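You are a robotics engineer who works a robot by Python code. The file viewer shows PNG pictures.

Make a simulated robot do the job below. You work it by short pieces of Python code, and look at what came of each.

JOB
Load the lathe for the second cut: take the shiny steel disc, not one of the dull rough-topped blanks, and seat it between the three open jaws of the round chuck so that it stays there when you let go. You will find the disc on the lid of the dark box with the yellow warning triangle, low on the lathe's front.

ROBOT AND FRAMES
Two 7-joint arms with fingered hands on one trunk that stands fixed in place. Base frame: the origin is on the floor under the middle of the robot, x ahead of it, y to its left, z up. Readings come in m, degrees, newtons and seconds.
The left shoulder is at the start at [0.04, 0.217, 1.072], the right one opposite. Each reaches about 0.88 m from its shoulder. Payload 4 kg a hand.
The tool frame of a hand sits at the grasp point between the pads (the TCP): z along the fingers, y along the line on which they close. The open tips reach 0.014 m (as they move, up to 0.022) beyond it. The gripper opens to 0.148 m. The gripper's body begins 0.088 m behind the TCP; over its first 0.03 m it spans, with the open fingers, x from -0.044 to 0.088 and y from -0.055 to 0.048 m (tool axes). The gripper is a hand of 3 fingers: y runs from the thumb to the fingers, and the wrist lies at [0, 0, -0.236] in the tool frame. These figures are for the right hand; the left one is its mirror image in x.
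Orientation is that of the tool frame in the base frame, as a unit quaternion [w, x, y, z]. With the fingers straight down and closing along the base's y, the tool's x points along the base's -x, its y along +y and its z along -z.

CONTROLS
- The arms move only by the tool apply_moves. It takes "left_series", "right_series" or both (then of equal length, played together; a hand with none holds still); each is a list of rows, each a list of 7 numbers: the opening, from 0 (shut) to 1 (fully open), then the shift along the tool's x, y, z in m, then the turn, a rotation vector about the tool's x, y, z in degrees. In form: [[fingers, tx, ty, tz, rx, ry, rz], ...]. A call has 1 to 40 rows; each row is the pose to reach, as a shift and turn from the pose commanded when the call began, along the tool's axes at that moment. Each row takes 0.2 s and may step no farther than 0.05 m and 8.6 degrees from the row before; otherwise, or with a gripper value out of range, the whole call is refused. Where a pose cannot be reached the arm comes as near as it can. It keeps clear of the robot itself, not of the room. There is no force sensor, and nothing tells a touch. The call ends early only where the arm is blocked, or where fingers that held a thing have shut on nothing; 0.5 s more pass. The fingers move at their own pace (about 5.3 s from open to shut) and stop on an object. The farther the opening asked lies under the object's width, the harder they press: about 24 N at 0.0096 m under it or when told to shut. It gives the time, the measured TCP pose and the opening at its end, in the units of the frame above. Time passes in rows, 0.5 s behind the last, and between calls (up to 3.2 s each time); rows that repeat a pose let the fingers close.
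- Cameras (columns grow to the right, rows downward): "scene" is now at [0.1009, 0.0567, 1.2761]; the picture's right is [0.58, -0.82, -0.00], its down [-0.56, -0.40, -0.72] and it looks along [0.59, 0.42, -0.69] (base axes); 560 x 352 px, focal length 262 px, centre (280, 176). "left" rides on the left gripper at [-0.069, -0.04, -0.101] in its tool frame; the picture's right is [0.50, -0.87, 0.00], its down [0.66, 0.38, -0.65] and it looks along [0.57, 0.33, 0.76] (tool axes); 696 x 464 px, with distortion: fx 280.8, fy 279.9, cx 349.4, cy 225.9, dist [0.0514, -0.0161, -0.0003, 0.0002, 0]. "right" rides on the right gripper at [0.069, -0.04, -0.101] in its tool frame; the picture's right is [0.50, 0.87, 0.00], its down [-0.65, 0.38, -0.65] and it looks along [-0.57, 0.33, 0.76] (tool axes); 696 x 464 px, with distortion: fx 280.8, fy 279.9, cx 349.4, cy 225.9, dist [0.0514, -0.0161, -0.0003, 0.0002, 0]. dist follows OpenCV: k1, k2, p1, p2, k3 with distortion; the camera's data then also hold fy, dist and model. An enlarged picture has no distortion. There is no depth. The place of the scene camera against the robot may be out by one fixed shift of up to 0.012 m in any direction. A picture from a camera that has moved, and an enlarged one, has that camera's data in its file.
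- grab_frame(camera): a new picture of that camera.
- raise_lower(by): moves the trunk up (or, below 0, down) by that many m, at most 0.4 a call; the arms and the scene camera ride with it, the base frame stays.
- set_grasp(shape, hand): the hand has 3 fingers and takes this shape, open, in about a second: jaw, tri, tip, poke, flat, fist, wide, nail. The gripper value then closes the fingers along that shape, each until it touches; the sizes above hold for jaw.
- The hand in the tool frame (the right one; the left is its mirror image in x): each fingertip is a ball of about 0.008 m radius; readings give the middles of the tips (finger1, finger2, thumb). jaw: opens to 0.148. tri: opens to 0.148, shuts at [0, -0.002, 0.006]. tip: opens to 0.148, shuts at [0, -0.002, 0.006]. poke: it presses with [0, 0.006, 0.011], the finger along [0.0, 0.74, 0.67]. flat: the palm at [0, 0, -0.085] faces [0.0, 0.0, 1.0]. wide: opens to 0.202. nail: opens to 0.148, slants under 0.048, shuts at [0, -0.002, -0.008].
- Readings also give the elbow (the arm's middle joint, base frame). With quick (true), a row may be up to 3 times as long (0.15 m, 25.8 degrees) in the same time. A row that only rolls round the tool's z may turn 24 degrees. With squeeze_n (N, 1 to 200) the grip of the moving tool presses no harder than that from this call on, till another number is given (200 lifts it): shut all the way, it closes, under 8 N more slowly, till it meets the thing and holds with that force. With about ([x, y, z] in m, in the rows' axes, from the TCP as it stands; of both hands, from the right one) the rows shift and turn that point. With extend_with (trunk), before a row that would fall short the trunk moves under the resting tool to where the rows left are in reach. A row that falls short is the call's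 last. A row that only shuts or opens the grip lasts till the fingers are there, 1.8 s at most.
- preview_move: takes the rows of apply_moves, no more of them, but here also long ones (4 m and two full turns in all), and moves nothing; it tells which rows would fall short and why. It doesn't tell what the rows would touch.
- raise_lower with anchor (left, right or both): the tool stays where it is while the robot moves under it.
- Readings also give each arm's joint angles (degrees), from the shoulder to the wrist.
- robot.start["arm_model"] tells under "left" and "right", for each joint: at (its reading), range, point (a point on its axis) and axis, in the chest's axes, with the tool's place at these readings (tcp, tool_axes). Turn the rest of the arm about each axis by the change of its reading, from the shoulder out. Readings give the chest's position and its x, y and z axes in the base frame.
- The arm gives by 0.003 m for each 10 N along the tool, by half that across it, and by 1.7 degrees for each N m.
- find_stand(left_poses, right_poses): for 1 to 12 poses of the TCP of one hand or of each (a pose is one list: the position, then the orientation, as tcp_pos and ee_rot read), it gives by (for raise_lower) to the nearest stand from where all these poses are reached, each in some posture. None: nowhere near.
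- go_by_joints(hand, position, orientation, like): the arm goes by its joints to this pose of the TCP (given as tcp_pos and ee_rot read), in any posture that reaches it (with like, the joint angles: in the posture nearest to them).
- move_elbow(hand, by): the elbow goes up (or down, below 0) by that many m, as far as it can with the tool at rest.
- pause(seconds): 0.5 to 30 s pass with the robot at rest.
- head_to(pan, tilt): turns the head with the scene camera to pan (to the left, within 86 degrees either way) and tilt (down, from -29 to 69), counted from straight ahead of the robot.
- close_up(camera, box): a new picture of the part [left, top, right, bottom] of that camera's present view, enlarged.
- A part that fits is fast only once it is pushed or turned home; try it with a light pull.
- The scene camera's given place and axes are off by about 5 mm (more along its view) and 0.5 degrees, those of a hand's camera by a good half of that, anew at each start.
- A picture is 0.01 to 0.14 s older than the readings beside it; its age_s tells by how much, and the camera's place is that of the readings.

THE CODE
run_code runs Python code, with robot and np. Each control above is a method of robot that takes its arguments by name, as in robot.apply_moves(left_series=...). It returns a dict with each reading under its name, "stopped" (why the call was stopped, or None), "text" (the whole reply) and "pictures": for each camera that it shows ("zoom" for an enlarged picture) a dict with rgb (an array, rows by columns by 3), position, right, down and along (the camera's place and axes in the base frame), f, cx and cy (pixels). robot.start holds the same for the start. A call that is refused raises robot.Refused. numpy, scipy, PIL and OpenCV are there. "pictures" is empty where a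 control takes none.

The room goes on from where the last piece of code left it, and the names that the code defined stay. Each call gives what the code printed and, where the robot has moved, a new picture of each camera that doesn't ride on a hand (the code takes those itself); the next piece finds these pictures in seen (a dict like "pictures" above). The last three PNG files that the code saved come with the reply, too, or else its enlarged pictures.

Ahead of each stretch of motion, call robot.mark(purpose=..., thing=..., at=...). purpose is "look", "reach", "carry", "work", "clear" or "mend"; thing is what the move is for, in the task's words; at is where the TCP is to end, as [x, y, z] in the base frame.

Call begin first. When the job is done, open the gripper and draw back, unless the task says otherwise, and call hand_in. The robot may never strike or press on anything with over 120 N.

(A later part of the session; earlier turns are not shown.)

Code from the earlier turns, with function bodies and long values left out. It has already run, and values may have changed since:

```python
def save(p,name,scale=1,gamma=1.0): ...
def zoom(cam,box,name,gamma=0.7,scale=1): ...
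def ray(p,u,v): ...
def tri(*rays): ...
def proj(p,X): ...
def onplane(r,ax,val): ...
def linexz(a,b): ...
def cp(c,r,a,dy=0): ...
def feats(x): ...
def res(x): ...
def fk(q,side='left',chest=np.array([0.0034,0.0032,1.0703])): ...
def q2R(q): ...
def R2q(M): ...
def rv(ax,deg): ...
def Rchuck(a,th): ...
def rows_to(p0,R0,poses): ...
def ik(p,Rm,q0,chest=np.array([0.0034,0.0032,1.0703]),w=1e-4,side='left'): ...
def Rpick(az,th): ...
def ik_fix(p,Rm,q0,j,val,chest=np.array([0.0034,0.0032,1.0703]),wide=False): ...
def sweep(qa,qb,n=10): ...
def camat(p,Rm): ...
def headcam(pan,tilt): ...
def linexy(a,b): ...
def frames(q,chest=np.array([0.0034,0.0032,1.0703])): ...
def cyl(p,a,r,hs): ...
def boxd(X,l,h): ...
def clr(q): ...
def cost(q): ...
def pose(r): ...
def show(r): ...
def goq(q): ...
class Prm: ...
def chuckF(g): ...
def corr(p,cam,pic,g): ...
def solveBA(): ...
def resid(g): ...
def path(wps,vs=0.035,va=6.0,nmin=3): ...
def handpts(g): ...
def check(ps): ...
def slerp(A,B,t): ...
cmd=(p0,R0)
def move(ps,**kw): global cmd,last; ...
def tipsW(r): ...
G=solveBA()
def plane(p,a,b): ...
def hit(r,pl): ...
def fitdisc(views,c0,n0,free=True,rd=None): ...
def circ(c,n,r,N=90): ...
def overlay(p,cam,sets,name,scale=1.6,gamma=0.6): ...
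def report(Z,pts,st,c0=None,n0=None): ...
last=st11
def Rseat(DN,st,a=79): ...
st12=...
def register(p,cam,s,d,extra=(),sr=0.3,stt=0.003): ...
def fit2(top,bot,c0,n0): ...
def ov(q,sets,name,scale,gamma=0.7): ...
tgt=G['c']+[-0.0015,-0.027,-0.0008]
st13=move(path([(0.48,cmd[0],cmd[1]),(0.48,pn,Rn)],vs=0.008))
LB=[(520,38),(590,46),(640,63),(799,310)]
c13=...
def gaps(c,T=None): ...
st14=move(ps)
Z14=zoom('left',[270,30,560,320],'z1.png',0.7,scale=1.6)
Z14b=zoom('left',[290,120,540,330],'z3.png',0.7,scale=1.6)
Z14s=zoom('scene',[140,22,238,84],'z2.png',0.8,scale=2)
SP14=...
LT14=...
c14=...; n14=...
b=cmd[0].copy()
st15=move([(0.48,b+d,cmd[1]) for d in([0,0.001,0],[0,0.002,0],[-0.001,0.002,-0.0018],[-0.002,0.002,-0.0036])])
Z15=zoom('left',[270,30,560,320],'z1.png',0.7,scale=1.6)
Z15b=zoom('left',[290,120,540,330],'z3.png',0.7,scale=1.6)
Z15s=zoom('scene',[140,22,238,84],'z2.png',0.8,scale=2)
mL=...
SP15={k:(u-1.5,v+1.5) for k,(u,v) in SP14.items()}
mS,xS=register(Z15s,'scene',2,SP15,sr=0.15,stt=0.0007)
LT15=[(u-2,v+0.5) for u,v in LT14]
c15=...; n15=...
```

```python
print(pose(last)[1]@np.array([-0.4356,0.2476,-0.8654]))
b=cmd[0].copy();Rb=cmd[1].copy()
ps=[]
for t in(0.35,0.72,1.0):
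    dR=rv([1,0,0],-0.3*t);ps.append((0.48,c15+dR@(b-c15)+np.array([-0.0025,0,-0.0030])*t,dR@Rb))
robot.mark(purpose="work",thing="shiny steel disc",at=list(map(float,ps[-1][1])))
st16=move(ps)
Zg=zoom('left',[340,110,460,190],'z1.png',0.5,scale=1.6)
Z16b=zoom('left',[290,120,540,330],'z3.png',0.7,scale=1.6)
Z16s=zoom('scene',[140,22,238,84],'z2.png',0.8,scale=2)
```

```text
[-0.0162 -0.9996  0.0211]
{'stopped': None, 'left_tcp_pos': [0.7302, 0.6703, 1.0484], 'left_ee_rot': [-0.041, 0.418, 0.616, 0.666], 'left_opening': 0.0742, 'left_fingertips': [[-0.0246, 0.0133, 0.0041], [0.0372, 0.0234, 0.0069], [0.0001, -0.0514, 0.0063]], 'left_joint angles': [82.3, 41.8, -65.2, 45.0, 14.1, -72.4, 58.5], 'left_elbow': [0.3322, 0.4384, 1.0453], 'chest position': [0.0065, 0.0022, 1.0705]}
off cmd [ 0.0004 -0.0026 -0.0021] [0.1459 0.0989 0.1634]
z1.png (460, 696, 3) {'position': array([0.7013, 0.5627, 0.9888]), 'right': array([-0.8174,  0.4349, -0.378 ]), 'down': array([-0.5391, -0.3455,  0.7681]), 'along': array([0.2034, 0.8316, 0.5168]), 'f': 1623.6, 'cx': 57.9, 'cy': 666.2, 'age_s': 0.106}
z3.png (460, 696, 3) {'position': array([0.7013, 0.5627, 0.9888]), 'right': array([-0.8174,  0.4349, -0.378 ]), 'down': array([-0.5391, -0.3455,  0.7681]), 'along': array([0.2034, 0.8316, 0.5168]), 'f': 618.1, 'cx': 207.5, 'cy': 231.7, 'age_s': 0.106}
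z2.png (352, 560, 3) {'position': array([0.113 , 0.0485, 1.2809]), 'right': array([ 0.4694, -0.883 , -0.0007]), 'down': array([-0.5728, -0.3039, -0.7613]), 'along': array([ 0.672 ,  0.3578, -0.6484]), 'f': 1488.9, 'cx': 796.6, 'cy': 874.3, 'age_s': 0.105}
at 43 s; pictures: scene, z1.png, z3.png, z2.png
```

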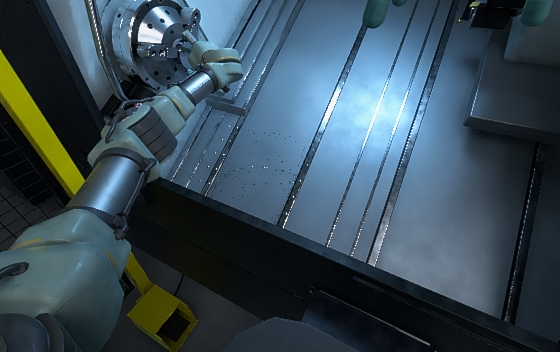

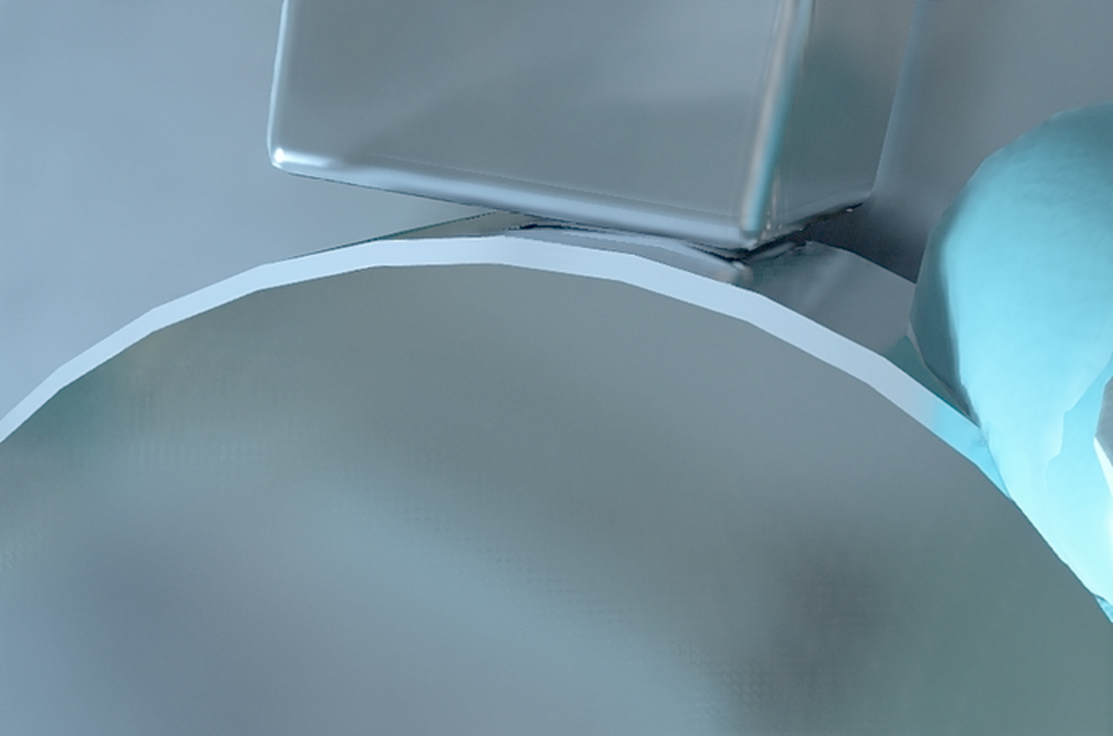

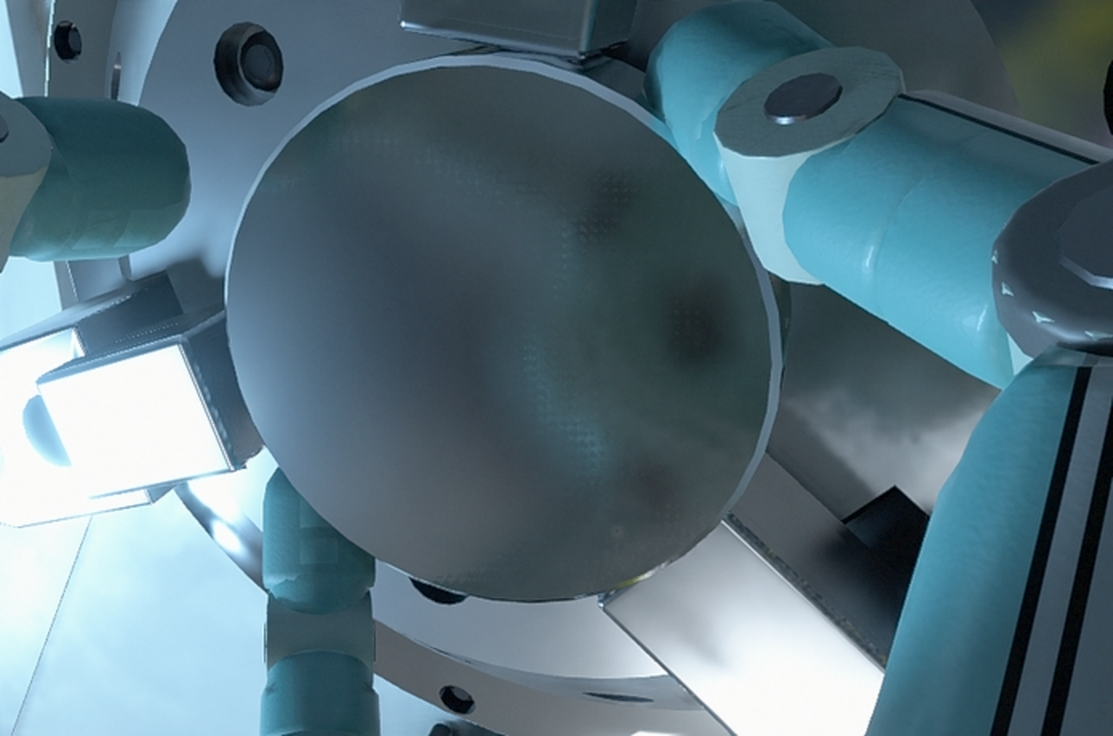

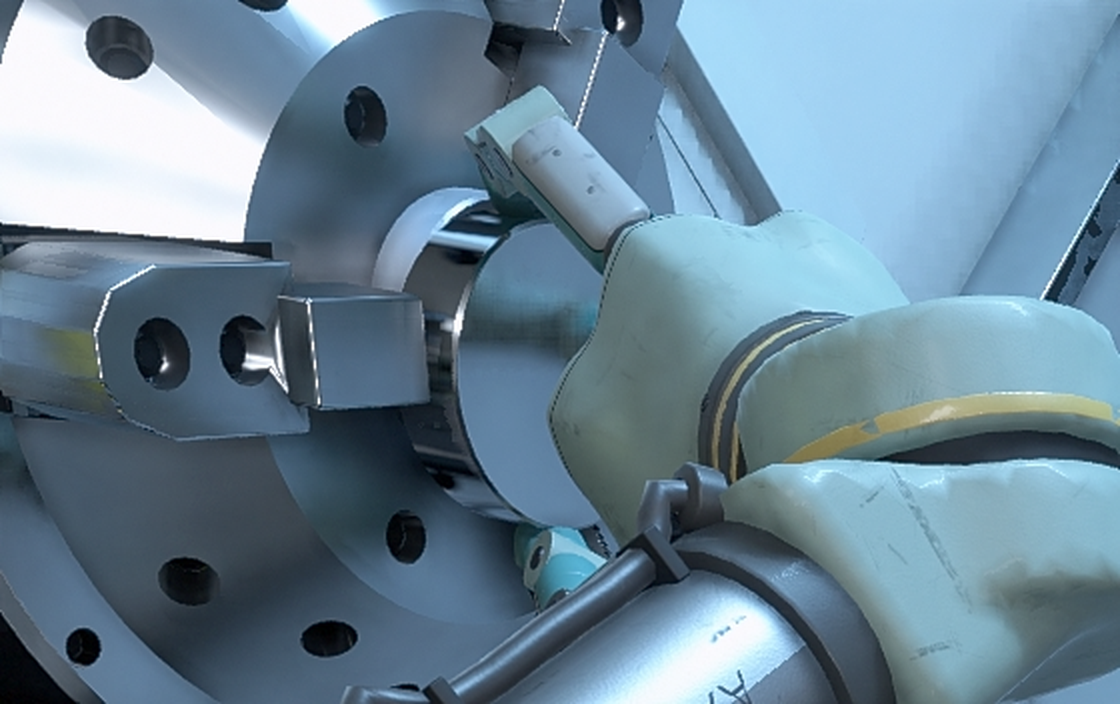

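```python
robot.mark(purpose="clear",thing="shiny steel disc",at=list(map(float,cmd[0])))
st17=move([(g,cmd[0],cmd[1]) for g in(0.54,0.60,0.67)])
Z17b=zoom('left',[290,120,540,330],'z3.png',0.7,scale=1.6)
Z17s=zoom('scene',[140,22,238,84],'z2.png',0.8,scale=2)
print(tipsW(st17)-G['c'])
```

```text
{'stopped': None, 'left_tcp_pos': [0.7284, 0.6728, 1.0505], 'left_ee_rot': [-0.041, 0.418, 0.616, 0.666], 'left_opening': 0.0974, 'left_fingertips': [[-0.0489, 0.0283, 0.006], [0.0502, 0.0291, 0.0057], [-0.0002, -0.0581, 0.0061]], 'left_joint angles': [82.2, 42.0, -65.2, 44.9, 14.1, -72.1, 58.3], 'left_elbow': [0.3282, 0.4396, 1.0439], 'chest position': [0.0061, 0.0026, 1.071]}
off cmd [-0.0014 -0.0001 -0.    ] [0.1459 0.0989 0.1634]
z3.png (460, 696, 3) {'position': array([0.6974, 0.5641, 0.9882]), 'right': array([-0.8167,  0.4351, -0.3791]), 'down': array([-0.5406, -0.3469,  0.7664]), 'along': array([0.2019, 0.8308, 0.5185]), 'f': 618.1, 'cx': 207.5, 'cy': 231.7, 'age_s': 0.129}
z2.png (352, 560, 3) {'position': array([0.1116, 0.0485, 1.281 ]), 'right': array([ 0.4694, -0.883 , -0.0001]), 'down': array([-0.5719, -0.3039, -0.762 ]), 'along': array([ 0.6727,  0.3578, -0.6476]), 'f': 1488.9, 'cx': 796.6, 'cy': 874.3, 'age_s': 0.128}
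[[ 0.0628 -0.0501 -0.0145]
 [-0.001  -0.0049  0.0464]
 [-0.0179 -0.0071 -0.0529]]
at 45 s; pictures: scene, z3.png, z2.png
```

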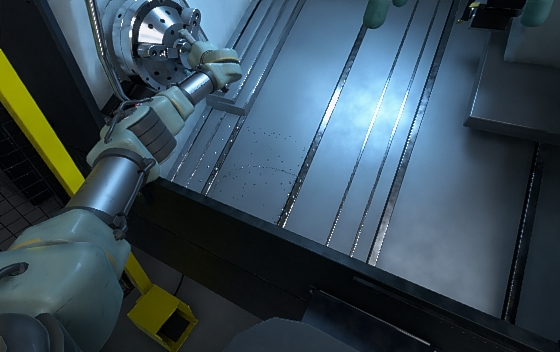

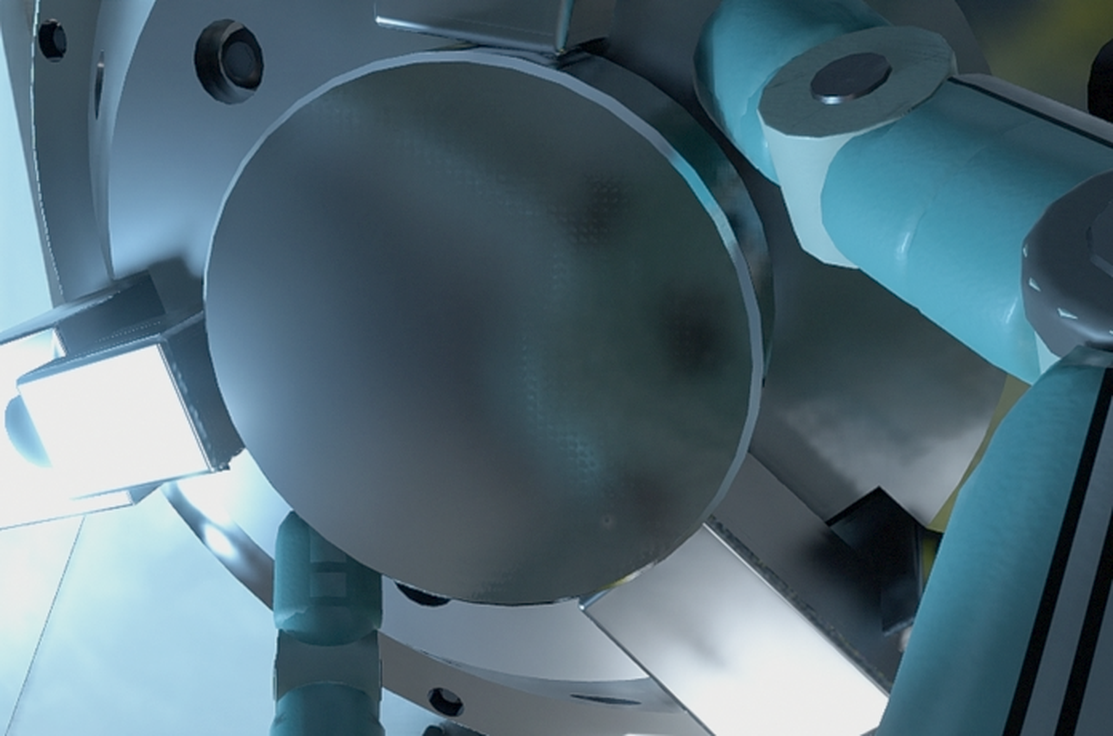

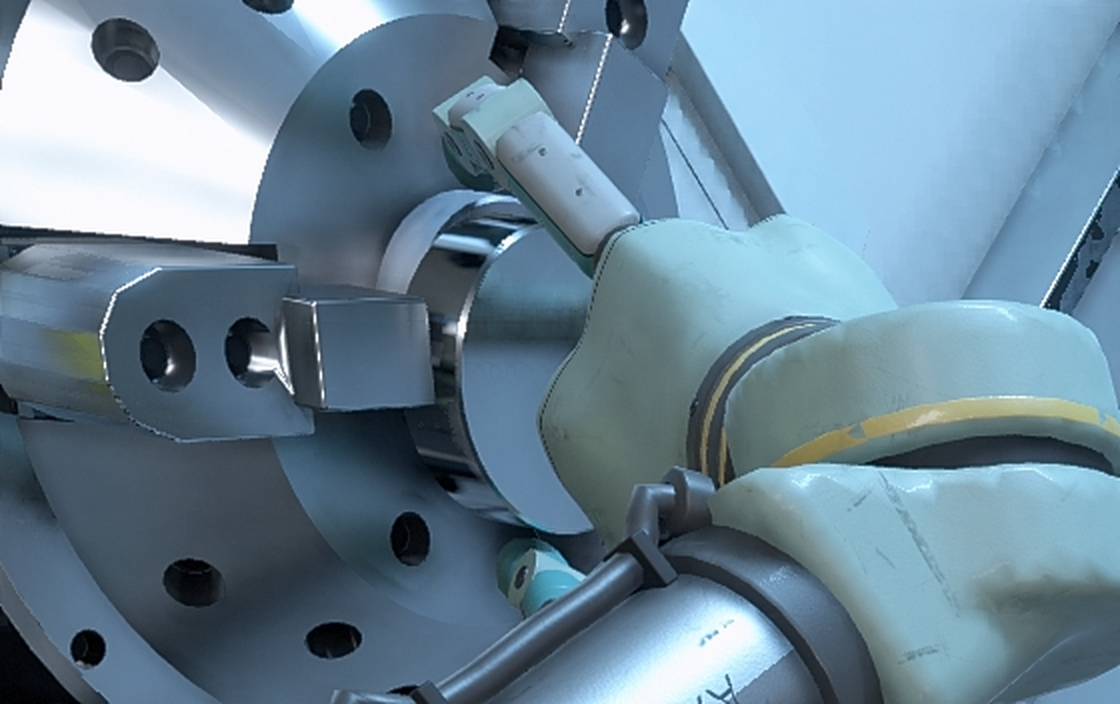

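```python
b=cmd[0].copy();Rb=cmd[1].copy()
end=b+[-0.075,-0.17,-0.02]
ps=[(0.73,b+[0,-0.002,-0.001],Rb),(0.78,b+[0,-0.008,-0.002],Rb),(0.83,b+[-0.001,-0.019,-0.002],Rb),(0.88,b+[-0.004,-0.036,-0.003],Rb),(0.93,b+[-0.012,-0.059,-0.005],Rb),(0.98,b+[-0.025,-0.086,-0.008],Rb),(1,b+[-0.041,-0.114,-0.012],Rb),(1,b+[-0.056,-0.139,-0.016],Rb),(1,b+[-0.068,-0.158,-0.0185],Rb),(1,b+[-0.0735,-0.1675,-0.0197],Rb),(1,end,Rb)]
pv=robot.preview_move(left_series=rows_to(*cmd,ps))['text'];print(pv)
if pv.startswith('every'):
    robot.mark(purpose="clear",thing="shiny steel disc",at=list(map(float,end)))
    st18=move(ps)
    L18=robot.grab_frame(camera='left')['pictures']['left'];save(L18,'left.png',1.6,0.8)
    u,v=proj(L18,G['c'])[0]
    Z18=zoom('left',[int(u-90),int(v-60),int(u+90),int(v+60)],'z3.png',0.7,scale=1.6)
    Z18s=zoom('scene',[140,22,238,84],'z2.png',0.8,scale=2)
```

```text
every row is in reach
left fingertips at the last pose, as now bent (base frame): [[0.705, 0.479, 1.021], [0.642, 0.524, 1.082], [0.625, 0.522, 0.984]]
{'stopped': None, 'left_tcp_pos': [0.6547, 0.5029, 1.0298], 'left_ee_rot': [-0.041, 0.418, 0.616, 0.666], 'left_opening': 0.1471, 'left_fingertips': [[-0.0715, 0.0407, 0.0062], [0.0708, 0.041, 0.0071], [0.0, -0.0821, 0.0055]], 'left_joint angles': [65.5, 42.1, -51.6, 90.9, 27.6, -124.8, 76.3], 'left_elbow': [0.3101, 0.4429, 0.9674], 'chest position': [0.0045, 0.001, 1.0709]}
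off cmd [-0.0001 -0.     -0.0007] [0.1459 0.0989 0.1634]
z3.png (460, 696, 3) {'position': array([0.6255, 0.3953, 0.9673]), 'right': array([-0.8181,  0.4333, -0.3783]), 'down': array([-0.5387, -0.3466,  0.7679]), 'along': array([0.2016, 0.8319, 0.517 ]), 'f': 1085.7, 'cx': 269.5, 'cy': 520.8, 'age_s': 0.127}
z2.png (352, 560, 3) {'position': array([0.1113, 0.048 , 1.2817]), 'right': array([ 0.4695, -0.883 , -0.0004]), 'down': array([-0.5717, -0.3037, -0.7622]), 'along': array([ 0.6729,  0.358 , -0.6474]), 'f': 1488.9, 'cx': 796.6, 'cy': 874.3, 'age_s': 0.125}
at 48 s; pictures: scene, left.png, z3.png, z2.png
```

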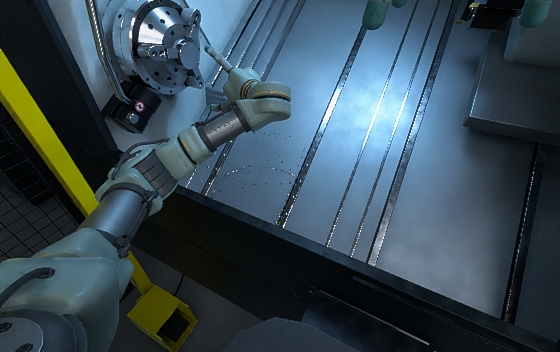

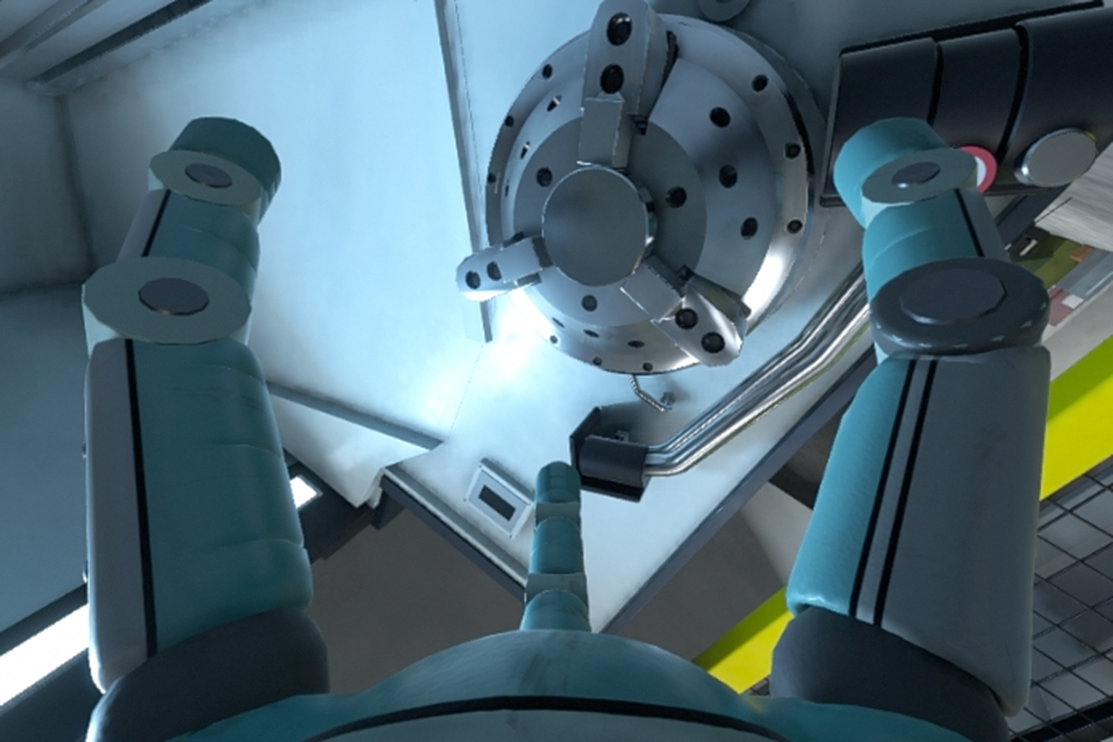

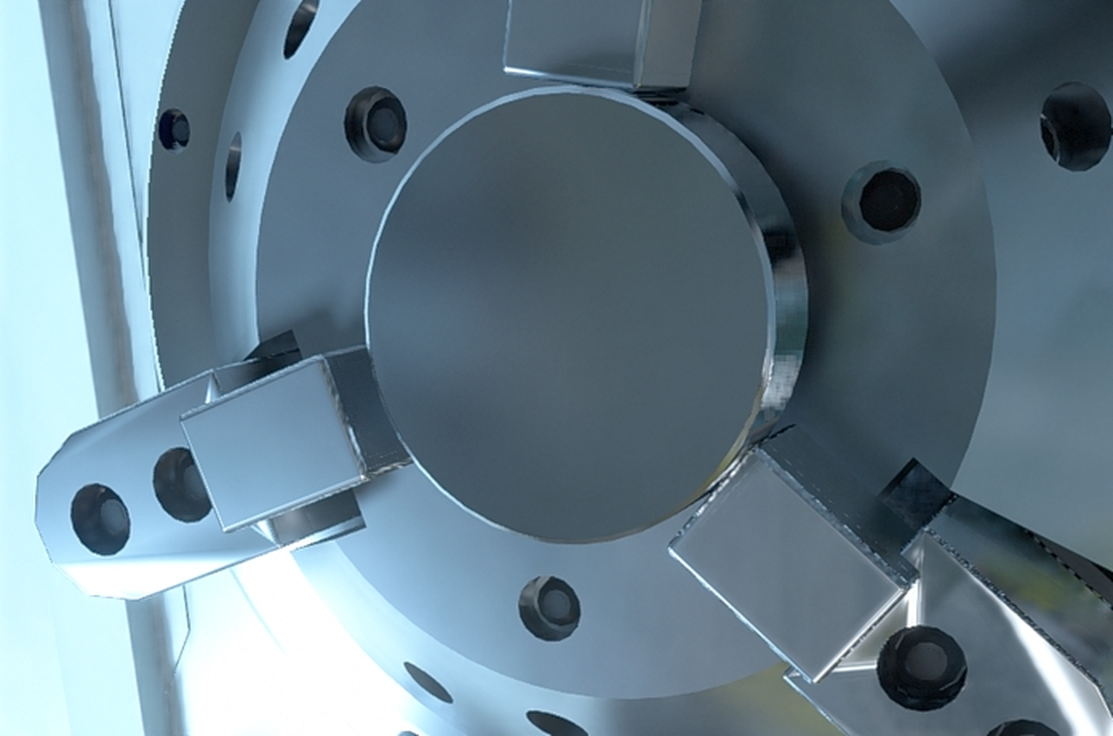

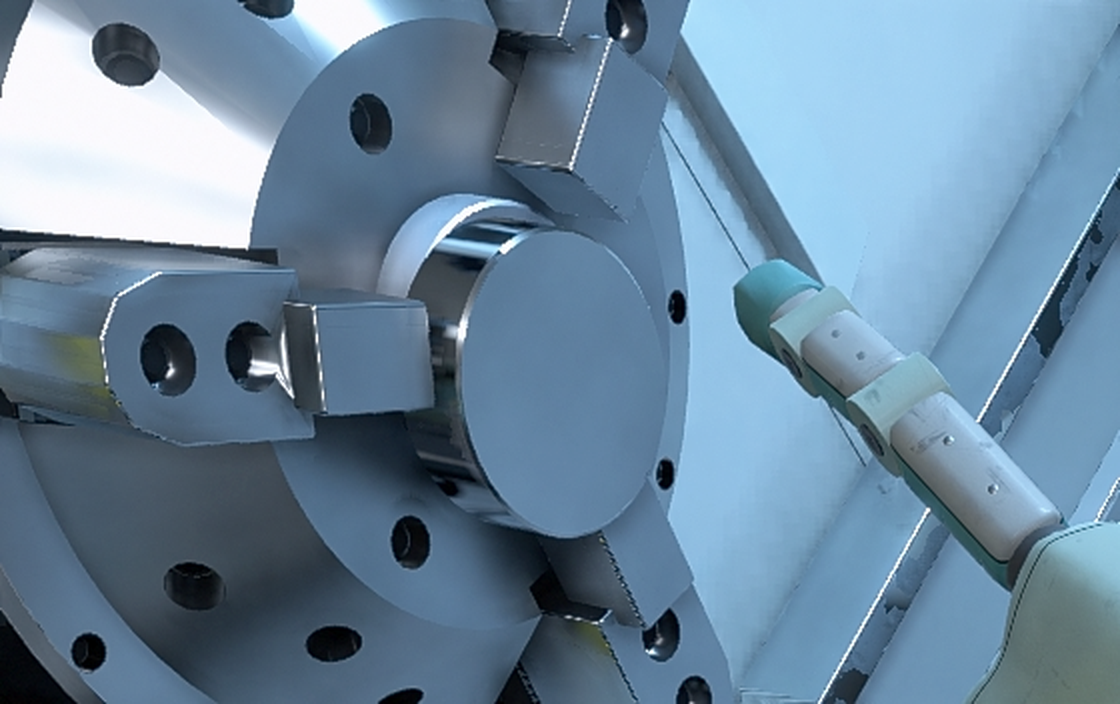

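```python
mL,xL=register(Z18,'left',1.6,{'Dif+':(504,71),'Dif-':(636,86),'f0':(376,124),'f1':(549,608),'f2':(881,202),'Uo':(100,519),'Uof-':(180,418),'Uof+':(224,531),'Uif-':(324,358),'Uif+':(364,479),'Lif-':(670,547),'Lif+':(757,446),'Lof-':(814,683),'Lof+':(909,586),'Li':(922,668)})
mS,xS=register(Z18s,'scene',2,{'Lo':(168,359),'Li':(251,356),'f1':(371,123),'f2':(410,542),'Lof-':(314,304),'Lof+':(323,414),'Lif-':(426,302),'Lif+':(434,408),'Uib+':(497,159),'Uif+':(571,172),'Uif-':(625,221)},sr=0.15,stt=0.0007)
c18,n18=fit2([(mL(Z18),1.6,[(565,85),(680,121),(745,197),(777,310),(757,420),(680,511),(580,543),(480,518),(400,436),(365,310),(390,197),(470,112)]),(mS(Z18s),2,[(455,360),(467,290),(500,245),(545,227),(610,255),(655,320),(669,395),(650,480),(600,531),(555,538),(500,503),(465,430)])],[],c15,[0,-1,0])
print(c18-G['c'],n18,np.degrees(np.arccos(-n18[1])),gaps(c18))
```

```text
left corr [ 0.022   0.164  -0.0659 -0.0013 -0.0023  0.002 ] rms 0.91 3.05
scene corr [ 0.0651  0.0492 -0.0327 -0.0001 -0.      0.    ] rms 0.83 2.72
res mm [ 0.   0.3  0.1  0.1  0.1 -0.1  0.   0.3  0.1  0.1  0.2 -0.1 -0.2  0.6
  0.2 -0.1 -0.8  0.2  0.4 -0.2 -0.5  0.3  0.3 -0.7]
[-0.0056 -0.0124 -0.0066] [-0.0082 -0.9994  0.0336] 1.9809897925762499 {'U': 13.4, 'L': 0.7, 'D': 0.2}
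at 48 s; pictures: none, as the robot has not moved
```

Request:
hand_in()

```text
Handed in.
```

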